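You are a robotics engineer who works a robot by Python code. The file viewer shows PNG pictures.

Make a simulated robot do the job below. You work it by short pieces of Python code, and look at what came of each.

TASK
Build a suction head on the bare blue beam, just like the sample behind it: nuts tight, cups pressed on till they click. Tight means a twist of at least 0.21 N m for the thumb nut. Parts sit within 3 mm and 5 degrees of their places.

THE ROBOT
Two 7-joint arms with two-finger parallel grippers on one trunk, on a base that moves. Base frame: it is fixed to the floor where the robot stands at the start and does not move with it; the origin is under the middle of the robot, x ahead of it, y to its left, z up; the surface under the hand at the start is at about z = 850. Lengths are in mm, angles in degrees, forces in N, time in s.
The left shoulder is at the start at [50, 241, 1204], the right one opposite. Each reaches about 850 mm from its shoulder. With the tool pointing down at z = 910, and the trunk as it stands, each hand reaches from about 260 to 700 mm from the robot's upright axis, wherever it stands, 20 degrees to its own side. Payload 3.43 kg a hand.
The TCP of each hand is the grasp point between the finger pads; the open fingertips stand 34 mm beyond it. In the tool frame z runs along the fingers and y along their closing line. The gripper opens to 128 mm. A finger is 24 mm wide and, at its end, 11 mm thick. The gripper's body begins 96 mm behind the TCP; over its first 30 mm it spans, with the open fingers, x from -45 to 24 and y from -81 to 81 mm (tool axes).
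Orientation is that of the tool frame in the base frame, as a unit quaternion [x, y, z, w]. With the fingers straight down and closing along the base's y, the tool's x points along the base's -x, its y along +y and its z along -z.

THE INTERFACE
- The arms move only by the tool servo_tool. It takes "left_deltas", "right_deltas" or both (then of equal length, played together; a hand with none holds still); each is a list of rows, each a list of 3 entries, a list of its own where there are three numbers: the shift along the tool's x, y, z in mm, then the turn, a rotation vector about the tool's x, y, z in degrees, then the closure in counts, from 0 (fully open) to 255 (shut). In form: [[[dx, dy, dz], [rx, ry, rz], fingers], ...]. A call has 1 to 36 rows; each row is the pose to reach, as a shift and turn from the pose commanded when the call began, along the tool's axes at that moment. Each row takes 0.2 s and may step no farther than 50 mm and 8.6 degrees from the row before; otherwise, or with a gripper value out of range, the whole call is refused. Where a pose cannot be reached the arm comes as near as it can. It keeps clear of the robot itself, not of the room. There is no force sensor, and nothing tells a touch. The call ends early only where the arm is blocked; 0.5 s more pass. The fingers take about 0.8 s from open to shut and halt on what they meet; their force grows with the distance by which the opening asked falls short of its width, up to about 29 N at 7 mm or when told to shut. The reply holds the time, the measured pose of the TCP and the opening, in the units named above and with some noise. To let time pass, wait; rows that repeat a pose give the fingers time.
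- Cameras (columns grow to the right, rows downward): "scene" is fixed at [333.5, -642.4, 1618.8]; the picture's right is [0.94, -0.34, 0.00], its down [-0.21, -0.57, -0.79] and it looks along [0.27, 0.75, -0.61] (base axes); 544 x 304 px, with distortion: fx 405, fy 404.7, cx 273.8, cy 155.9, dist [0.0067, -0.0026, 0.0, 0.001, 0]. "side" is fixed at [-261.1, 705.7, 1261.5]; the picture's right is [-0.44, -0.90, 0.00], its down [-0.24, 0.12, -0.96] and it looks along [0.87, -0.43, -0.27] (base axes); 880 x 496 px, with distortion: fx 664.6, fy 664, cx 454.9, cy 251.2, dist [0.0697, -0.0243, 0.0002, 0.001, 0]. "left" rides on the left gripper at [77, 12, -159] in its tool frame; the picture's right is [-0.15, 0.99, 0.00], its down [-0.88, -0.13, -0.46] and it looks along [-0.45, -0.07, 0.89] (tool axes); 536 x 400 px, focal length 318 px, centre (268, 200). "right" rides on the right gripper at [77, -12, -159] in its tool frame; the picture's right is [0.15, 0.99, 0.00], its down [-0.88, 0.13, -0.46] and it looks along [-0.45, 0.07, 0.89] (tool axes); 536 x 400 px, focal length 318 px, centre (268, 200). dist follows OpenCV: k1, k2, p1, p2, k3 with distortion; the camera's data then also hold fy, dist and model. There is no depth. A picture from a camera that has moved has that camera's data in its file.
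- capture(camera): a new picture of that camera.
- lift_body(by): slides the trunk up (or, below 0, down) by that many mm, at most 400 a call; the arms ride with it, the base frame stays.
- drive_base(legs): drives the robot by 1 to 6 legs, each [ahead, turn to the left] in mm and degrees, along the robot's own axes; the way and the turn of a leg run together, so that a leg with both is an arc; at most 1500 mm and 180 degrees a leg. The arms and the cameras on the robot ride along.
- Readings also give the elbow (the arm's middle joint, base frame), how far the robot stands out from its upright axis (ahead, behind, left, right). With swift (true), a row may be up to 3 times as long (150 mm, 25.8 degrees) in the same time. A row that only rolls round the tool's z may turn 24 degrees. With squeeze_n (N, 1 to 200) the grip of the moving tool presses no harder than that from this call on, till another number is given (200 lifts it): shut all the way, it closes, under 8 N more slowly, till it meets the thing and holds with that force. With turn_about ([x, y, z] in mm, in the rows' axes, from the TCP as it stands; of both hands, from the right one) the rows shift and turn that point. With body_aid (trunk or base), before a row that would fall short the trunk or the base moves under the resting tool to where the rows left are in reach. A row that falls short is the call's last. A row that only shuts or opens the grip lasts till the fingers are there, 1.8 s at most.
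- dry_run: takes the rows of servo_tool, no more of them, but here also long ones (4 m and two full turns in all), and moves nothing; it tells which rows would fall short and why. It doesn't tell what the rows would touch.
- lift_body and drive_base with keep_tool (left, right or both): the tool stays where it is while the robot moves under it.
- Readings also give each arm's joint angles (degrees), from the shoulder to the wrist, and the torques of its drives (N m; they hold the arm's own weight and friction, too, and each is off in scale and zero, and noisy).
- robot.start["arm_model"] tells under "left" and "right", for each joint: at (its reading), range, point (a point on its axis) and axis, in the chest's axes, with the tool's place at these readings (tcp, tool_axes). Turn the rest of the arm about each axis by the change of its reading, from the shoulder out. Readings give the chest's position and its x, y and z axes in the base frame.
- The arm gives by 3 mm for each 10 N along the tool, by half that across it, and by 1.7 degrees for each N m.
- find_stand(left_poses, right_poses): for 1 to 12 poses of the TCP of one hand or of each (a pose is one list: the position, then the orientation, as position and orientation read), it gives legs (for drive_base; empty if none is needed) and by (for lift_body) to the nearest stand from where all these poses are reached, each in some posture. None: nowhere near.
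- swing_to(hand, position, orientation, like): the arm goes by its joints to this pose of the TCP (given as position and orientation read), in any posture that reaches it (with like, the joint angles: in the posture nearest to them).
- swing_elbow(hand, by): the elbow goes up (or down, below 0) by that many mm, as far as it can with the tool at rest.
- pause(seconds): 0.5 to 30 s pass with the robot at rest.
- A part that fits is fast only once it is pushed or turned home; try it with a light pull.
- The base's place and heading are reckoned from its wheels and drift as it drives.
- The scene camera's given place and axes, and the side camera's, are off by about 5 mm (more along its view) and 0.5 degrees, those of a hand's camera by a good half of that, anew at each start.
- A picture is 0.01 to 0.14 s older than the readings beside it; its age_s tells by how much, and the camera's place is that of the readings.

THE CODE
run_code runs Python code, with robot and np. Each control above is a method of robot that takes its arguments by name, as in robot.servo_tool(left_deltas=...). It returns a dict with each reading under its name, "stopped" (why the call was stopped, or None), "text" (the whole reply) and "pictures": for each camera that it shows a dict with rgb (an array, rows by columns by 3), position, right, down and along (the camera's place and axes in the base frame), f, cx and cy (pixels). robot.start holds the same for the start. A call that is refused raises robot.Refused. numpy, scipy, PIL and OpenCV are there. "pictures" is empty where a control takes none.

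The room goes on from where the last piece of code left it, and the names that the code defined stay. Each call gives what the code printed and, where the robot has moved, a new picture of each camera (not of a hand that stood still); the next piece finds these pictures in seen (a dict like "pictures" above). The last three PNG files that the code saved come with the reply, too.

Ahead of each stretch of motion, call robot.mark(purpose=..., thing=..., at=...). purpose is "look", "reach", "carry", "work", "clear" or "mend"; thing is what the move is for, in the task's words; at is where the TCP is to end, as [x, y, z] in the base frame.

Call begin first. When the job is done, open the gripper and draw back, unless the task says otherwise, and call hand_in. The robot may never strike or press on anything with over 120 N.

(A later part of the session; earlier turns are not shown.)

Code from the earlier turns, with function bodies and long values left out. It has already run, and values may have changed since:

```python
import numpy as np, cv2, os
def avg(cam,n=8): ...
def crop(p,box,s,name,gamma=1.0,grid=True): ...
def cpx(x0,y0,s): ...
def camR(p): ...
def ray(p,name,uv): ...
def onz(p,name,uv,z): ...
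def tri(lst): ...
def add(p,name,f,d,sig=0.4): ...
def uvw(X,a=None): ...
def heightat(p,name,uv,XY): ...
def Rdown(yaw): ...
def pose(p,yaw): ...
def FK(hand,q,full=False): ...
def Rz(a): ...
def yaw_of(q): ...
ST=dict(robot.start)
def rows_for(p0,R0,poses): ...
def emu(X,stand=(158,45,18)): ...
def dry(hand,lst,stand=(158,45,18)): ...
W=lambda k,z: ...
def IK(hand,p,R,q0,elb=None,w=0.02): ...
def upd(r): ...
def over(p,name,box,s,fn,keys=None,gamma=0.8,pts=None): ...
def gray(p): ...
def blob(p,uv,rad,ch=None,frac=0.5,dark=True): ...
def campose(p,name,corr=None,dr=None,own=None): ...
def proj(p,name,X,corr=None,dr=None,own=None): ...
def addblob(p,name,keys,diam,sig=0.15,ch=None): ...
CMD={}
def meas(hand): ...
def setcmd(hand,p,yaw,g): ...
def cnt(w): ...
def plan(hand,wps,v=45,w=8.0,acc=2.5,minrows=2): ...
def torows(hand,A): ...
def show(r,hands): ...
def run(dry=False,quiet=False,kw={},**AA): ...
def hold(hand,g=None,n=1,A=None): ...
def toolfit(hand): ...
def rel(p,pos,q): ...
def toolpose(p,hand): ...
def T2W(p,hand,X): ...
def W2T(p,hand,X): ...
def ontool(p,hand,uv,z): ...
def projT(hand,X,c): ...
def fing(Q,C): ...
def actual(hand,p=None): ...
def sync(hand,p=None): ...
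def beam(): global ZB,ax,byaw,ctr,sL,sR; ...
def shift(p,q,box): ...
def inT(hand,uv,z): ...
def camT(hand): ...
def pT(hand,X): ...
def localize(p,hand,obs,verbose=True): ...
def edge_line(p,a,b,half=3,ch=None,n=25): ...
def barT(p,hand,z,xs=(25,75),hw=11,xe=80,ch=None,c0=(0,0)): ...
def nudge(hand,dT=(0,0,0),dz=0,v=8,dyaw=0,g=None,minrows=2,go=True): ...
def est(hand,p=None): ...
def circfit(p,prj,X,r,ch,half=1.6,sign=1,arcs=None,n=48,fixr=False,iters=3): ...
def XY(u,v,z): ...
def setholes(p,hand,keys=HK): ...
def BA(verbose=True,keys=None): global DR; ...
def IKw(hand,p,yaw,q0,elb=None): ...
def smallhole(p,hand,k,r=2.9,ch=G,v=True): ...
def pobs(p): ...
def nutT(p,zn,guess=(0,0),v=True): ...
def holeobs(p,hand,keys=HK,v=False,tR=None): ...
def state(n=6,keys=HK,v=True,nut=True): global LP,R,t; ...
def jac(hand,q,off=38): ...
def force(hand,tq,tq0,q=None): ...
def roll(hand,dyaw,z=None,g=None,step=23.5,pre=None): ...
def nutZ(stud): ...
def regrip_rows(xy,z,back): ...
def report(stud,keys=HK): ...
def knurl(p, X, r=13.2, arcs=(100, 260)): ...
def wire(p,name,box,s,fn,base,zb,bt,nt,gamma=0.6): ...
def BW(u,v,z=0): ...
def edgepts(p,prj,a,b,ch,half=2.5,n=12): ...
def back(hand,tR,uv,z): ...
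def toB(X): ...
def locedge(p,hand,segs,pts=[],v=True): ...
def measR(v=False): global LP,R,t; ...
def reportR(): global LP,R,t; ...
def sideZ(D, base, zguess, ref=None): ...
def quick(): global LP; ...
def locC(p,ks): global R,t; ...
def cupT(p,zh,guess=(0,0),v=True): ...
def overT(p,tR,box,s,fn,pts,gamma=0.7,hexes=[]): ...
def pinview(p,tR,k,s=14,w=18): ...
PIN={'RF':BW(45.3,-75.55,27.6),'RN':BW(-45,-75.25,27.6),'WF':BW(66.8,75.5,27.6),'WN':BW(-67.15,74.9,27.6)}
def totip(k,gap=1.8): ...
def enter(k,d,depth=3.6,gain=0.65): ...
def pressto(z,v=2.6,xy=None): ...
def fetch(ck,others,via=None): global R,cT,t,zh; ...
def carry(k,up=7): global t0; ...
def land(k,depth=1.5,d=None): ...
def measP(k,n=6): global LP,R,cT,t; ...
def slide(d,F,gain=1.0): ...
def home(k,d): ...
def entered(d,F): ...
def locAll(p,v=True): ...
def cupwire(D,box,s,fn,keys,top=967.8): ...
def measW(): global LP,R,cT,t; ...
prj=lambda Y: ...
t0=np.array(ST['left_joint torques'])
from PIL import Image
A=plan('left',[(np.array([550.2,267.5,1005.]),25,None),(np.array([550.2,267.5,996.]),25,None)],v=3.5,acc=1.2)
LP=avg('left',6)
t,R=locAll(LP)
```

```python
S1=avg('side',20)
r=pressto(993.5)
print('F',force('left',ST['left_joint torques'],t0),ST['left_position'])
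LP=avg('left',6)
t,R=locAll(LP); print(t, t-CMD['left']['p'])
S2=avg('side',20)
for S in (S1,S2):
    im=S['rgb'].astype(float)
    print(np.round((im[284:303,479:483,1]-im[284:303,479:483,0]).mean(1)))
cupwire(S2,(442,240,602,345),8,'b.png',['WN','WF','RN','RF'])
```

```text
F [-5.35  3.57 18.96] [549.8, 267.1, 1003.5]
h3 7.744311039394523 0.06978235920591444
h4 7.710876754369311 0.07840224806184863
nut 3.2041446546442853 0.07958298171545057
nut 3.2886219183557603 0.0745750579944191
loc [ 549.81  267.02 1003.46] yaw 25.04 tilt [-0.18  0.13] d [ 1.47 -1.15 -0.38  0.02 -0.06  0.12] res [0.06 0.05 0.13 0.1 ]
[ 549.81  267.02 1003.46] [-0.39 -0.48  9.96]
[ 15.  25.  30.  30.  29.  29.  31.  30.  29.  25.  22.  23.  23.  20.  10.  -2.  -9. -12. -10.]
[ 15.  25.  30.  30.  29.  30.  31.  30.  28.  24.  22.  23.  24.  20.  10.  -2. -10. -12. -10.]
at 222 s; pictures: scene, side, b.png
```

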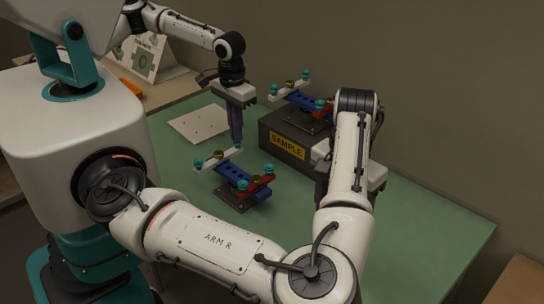

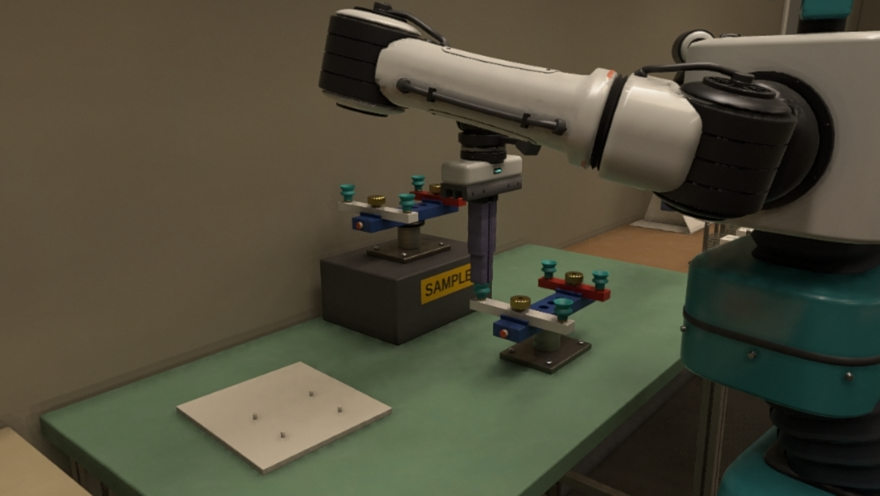

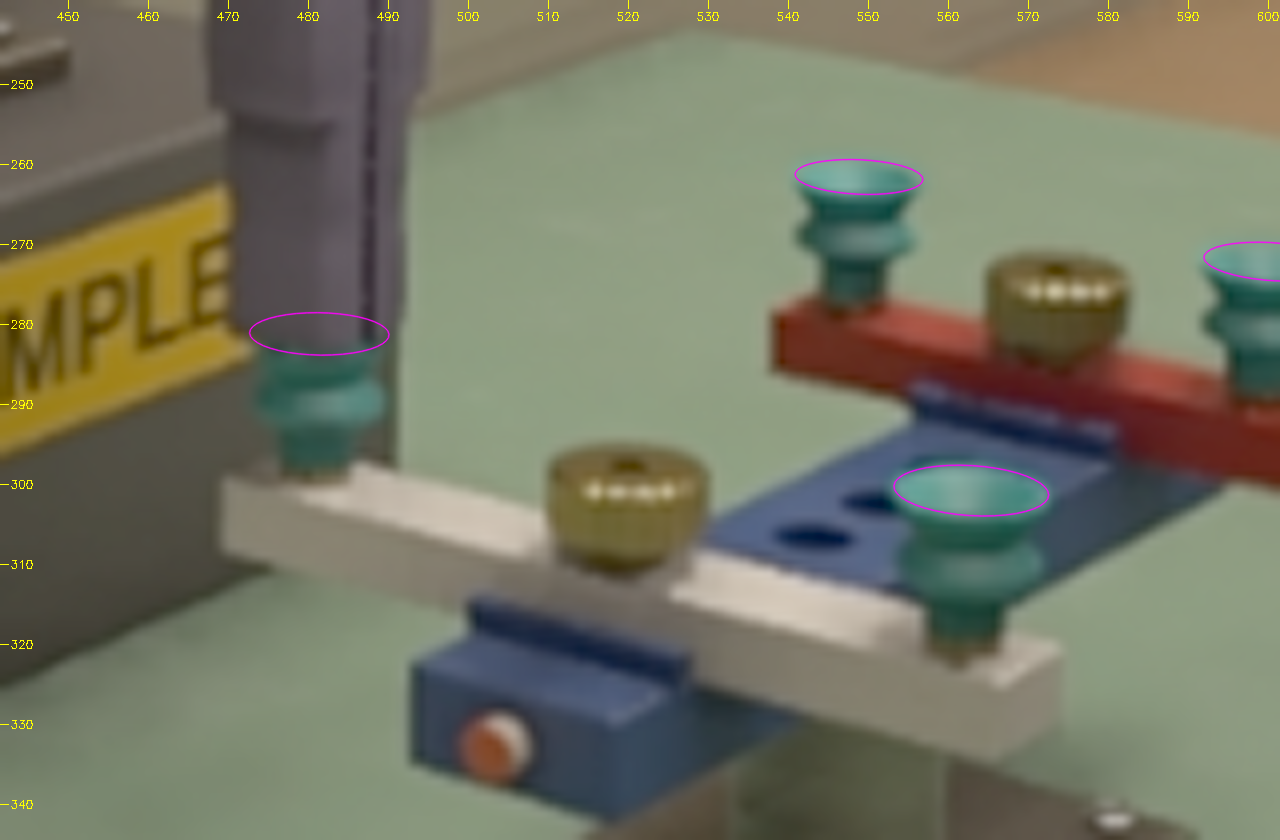

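```python
robot.mark(purpose="clear", thing="far cup on the white bar", at=[405.0,290.0,1110.0])
A=plan('left',[(np.array([550.0,267.3,1025.]),25,None),(np.array([520,272,1075.]),25,150),(np.array([405.35,289.64,1110.]),25,0)],v=38)
r=run(left=A)
S3=avg('side',30)
cupwire(S3,(462,250,622,345),8,'b.png',['WN','WF','RN','RF'])
LP=avg('left',10)
Image.fromarray(np.clip(LP['rgb'],0,255).astype(np.uint8)).resize((1072,800),Image.BICUBIC).save('a.png')
im=S3['rgb'].astype(float)
print(np.round((im[284:303,479:483,1]-im[284:303,479:483,0]).mean(1)))
Image.fromarray(np.clip(S3['rgb'][165:385,315:635],0,255).astype(np.uint8)).resize((1280,880),Image.BICUBIC).save('c.png')
```

```text
left t 223.7 pos [ 402.9  290.6 1110.6] err [-2.45  0.96  0.6 ] yaw 25.07 tilt [0.06 0.25] grip 128.0 
  q [119.8, 46.0, -91.0, 127.1, 118.8, -93.9, 88.7] tq [8.93, -1.1, 5.31, -2.97, 0.13, -0.21, -0.13] chest z 1204.2  
[39. 36. 33. 30. 27. 26. 26. 26. 24. 22. 21. 22. 22. 18.  9. -2. -8. -9. -8.]
at 224 s; pictures: scene, left, side, b.png, a.png, c.png
```

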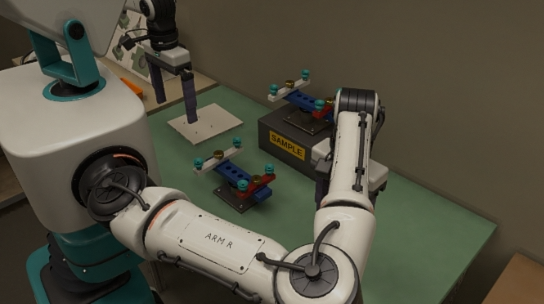

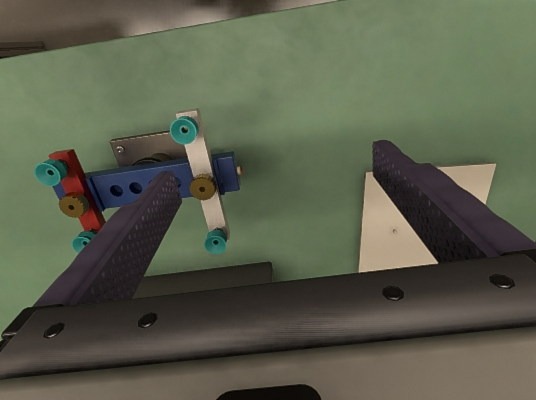

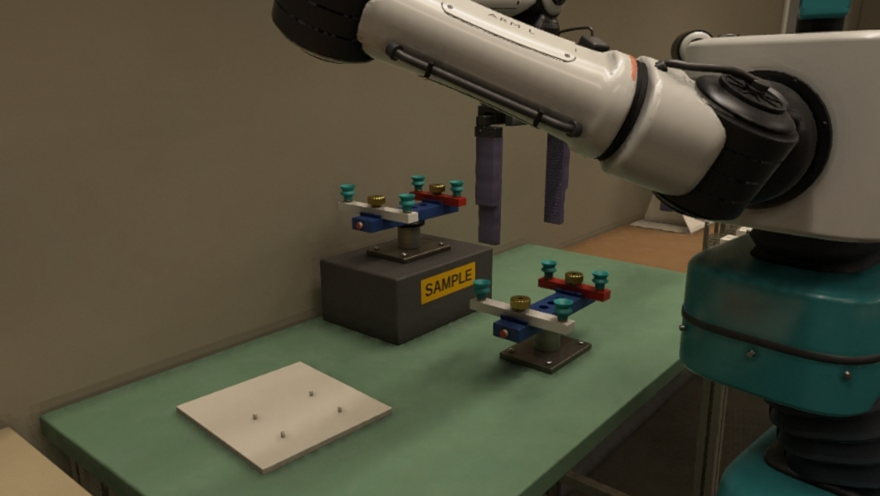

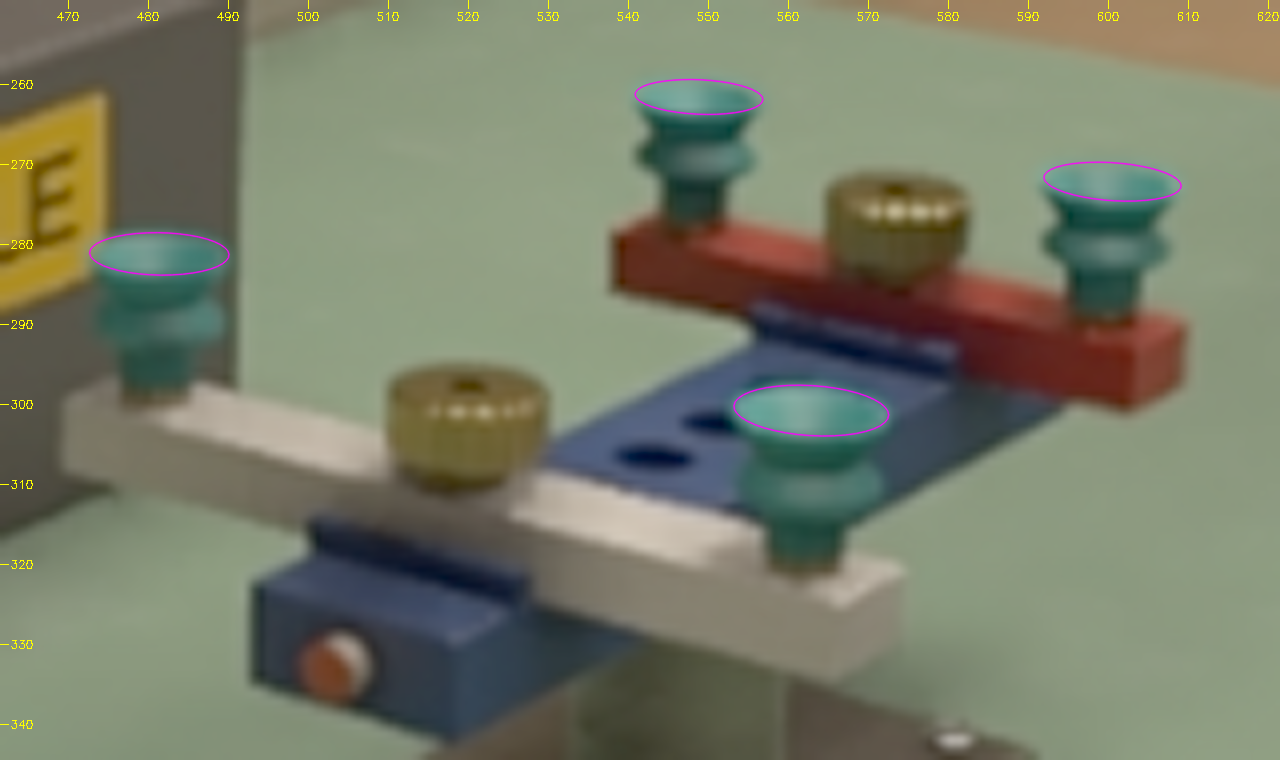

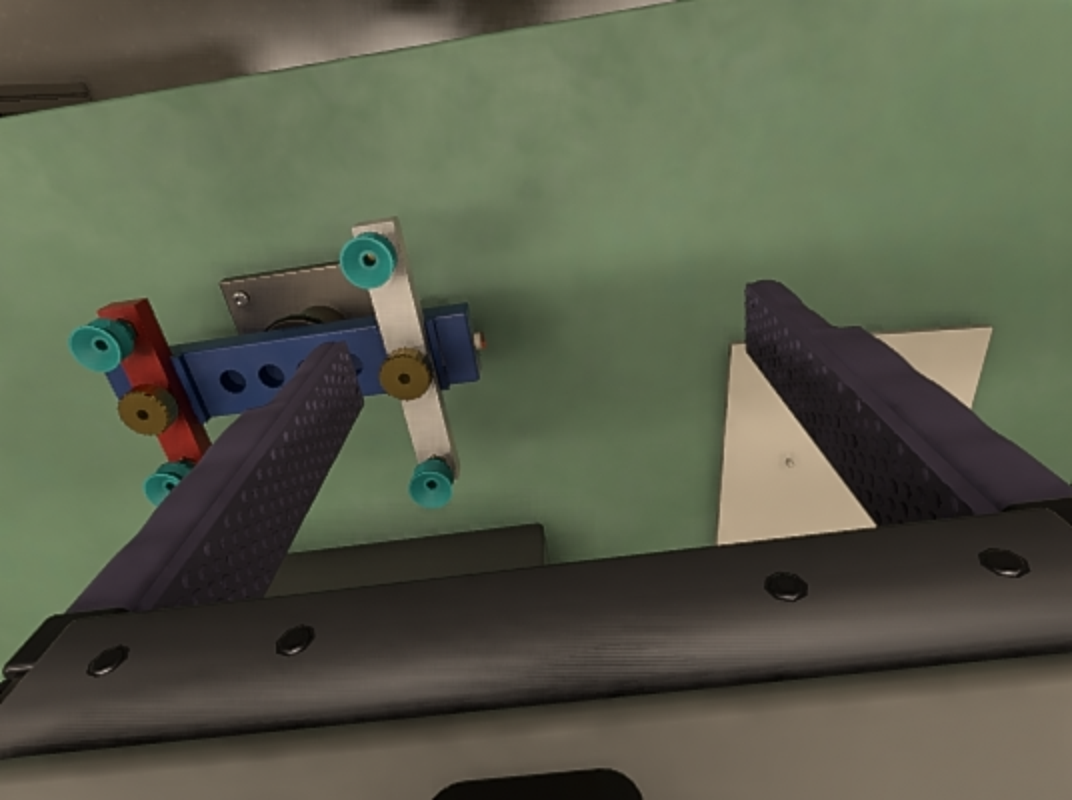

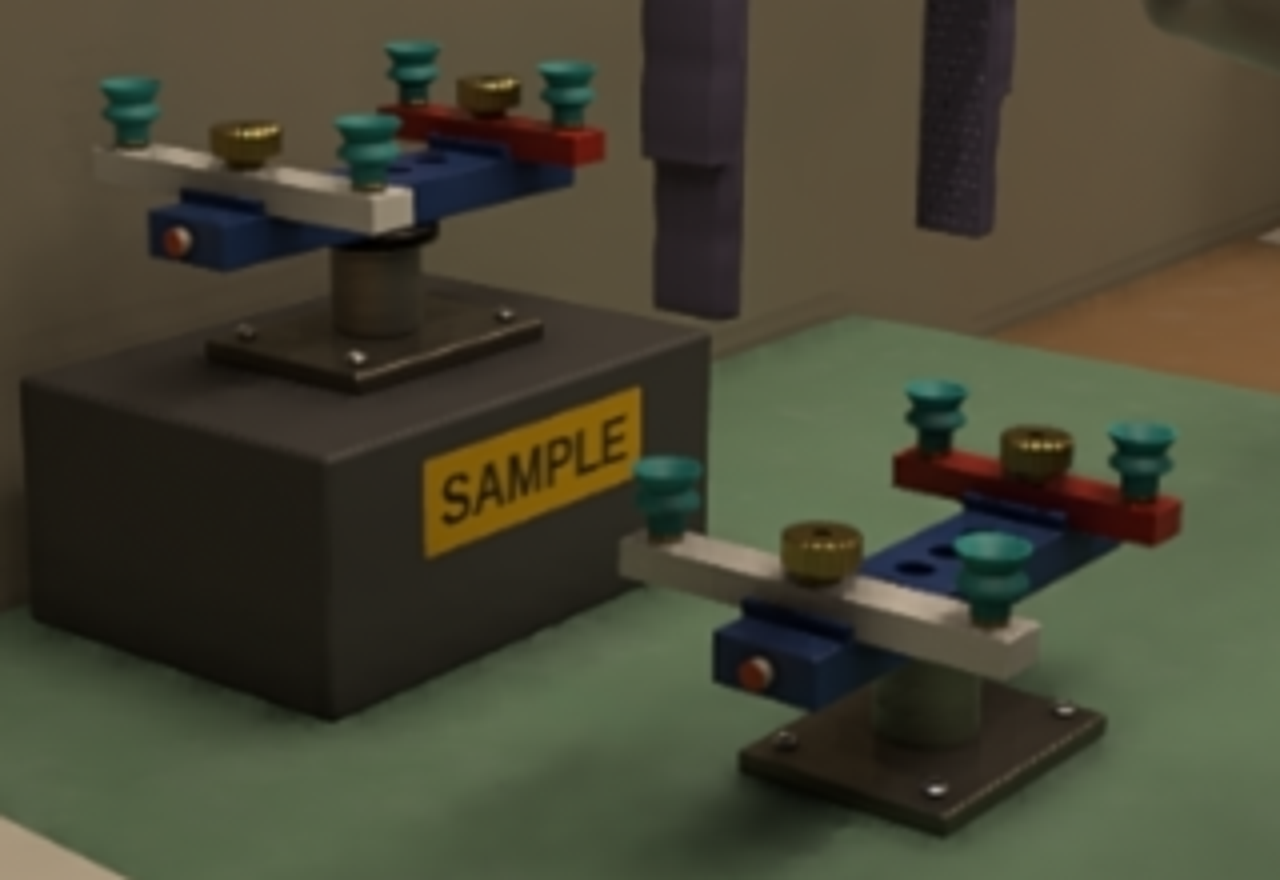

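Request:
hand_in()

```text
Handed in.
```

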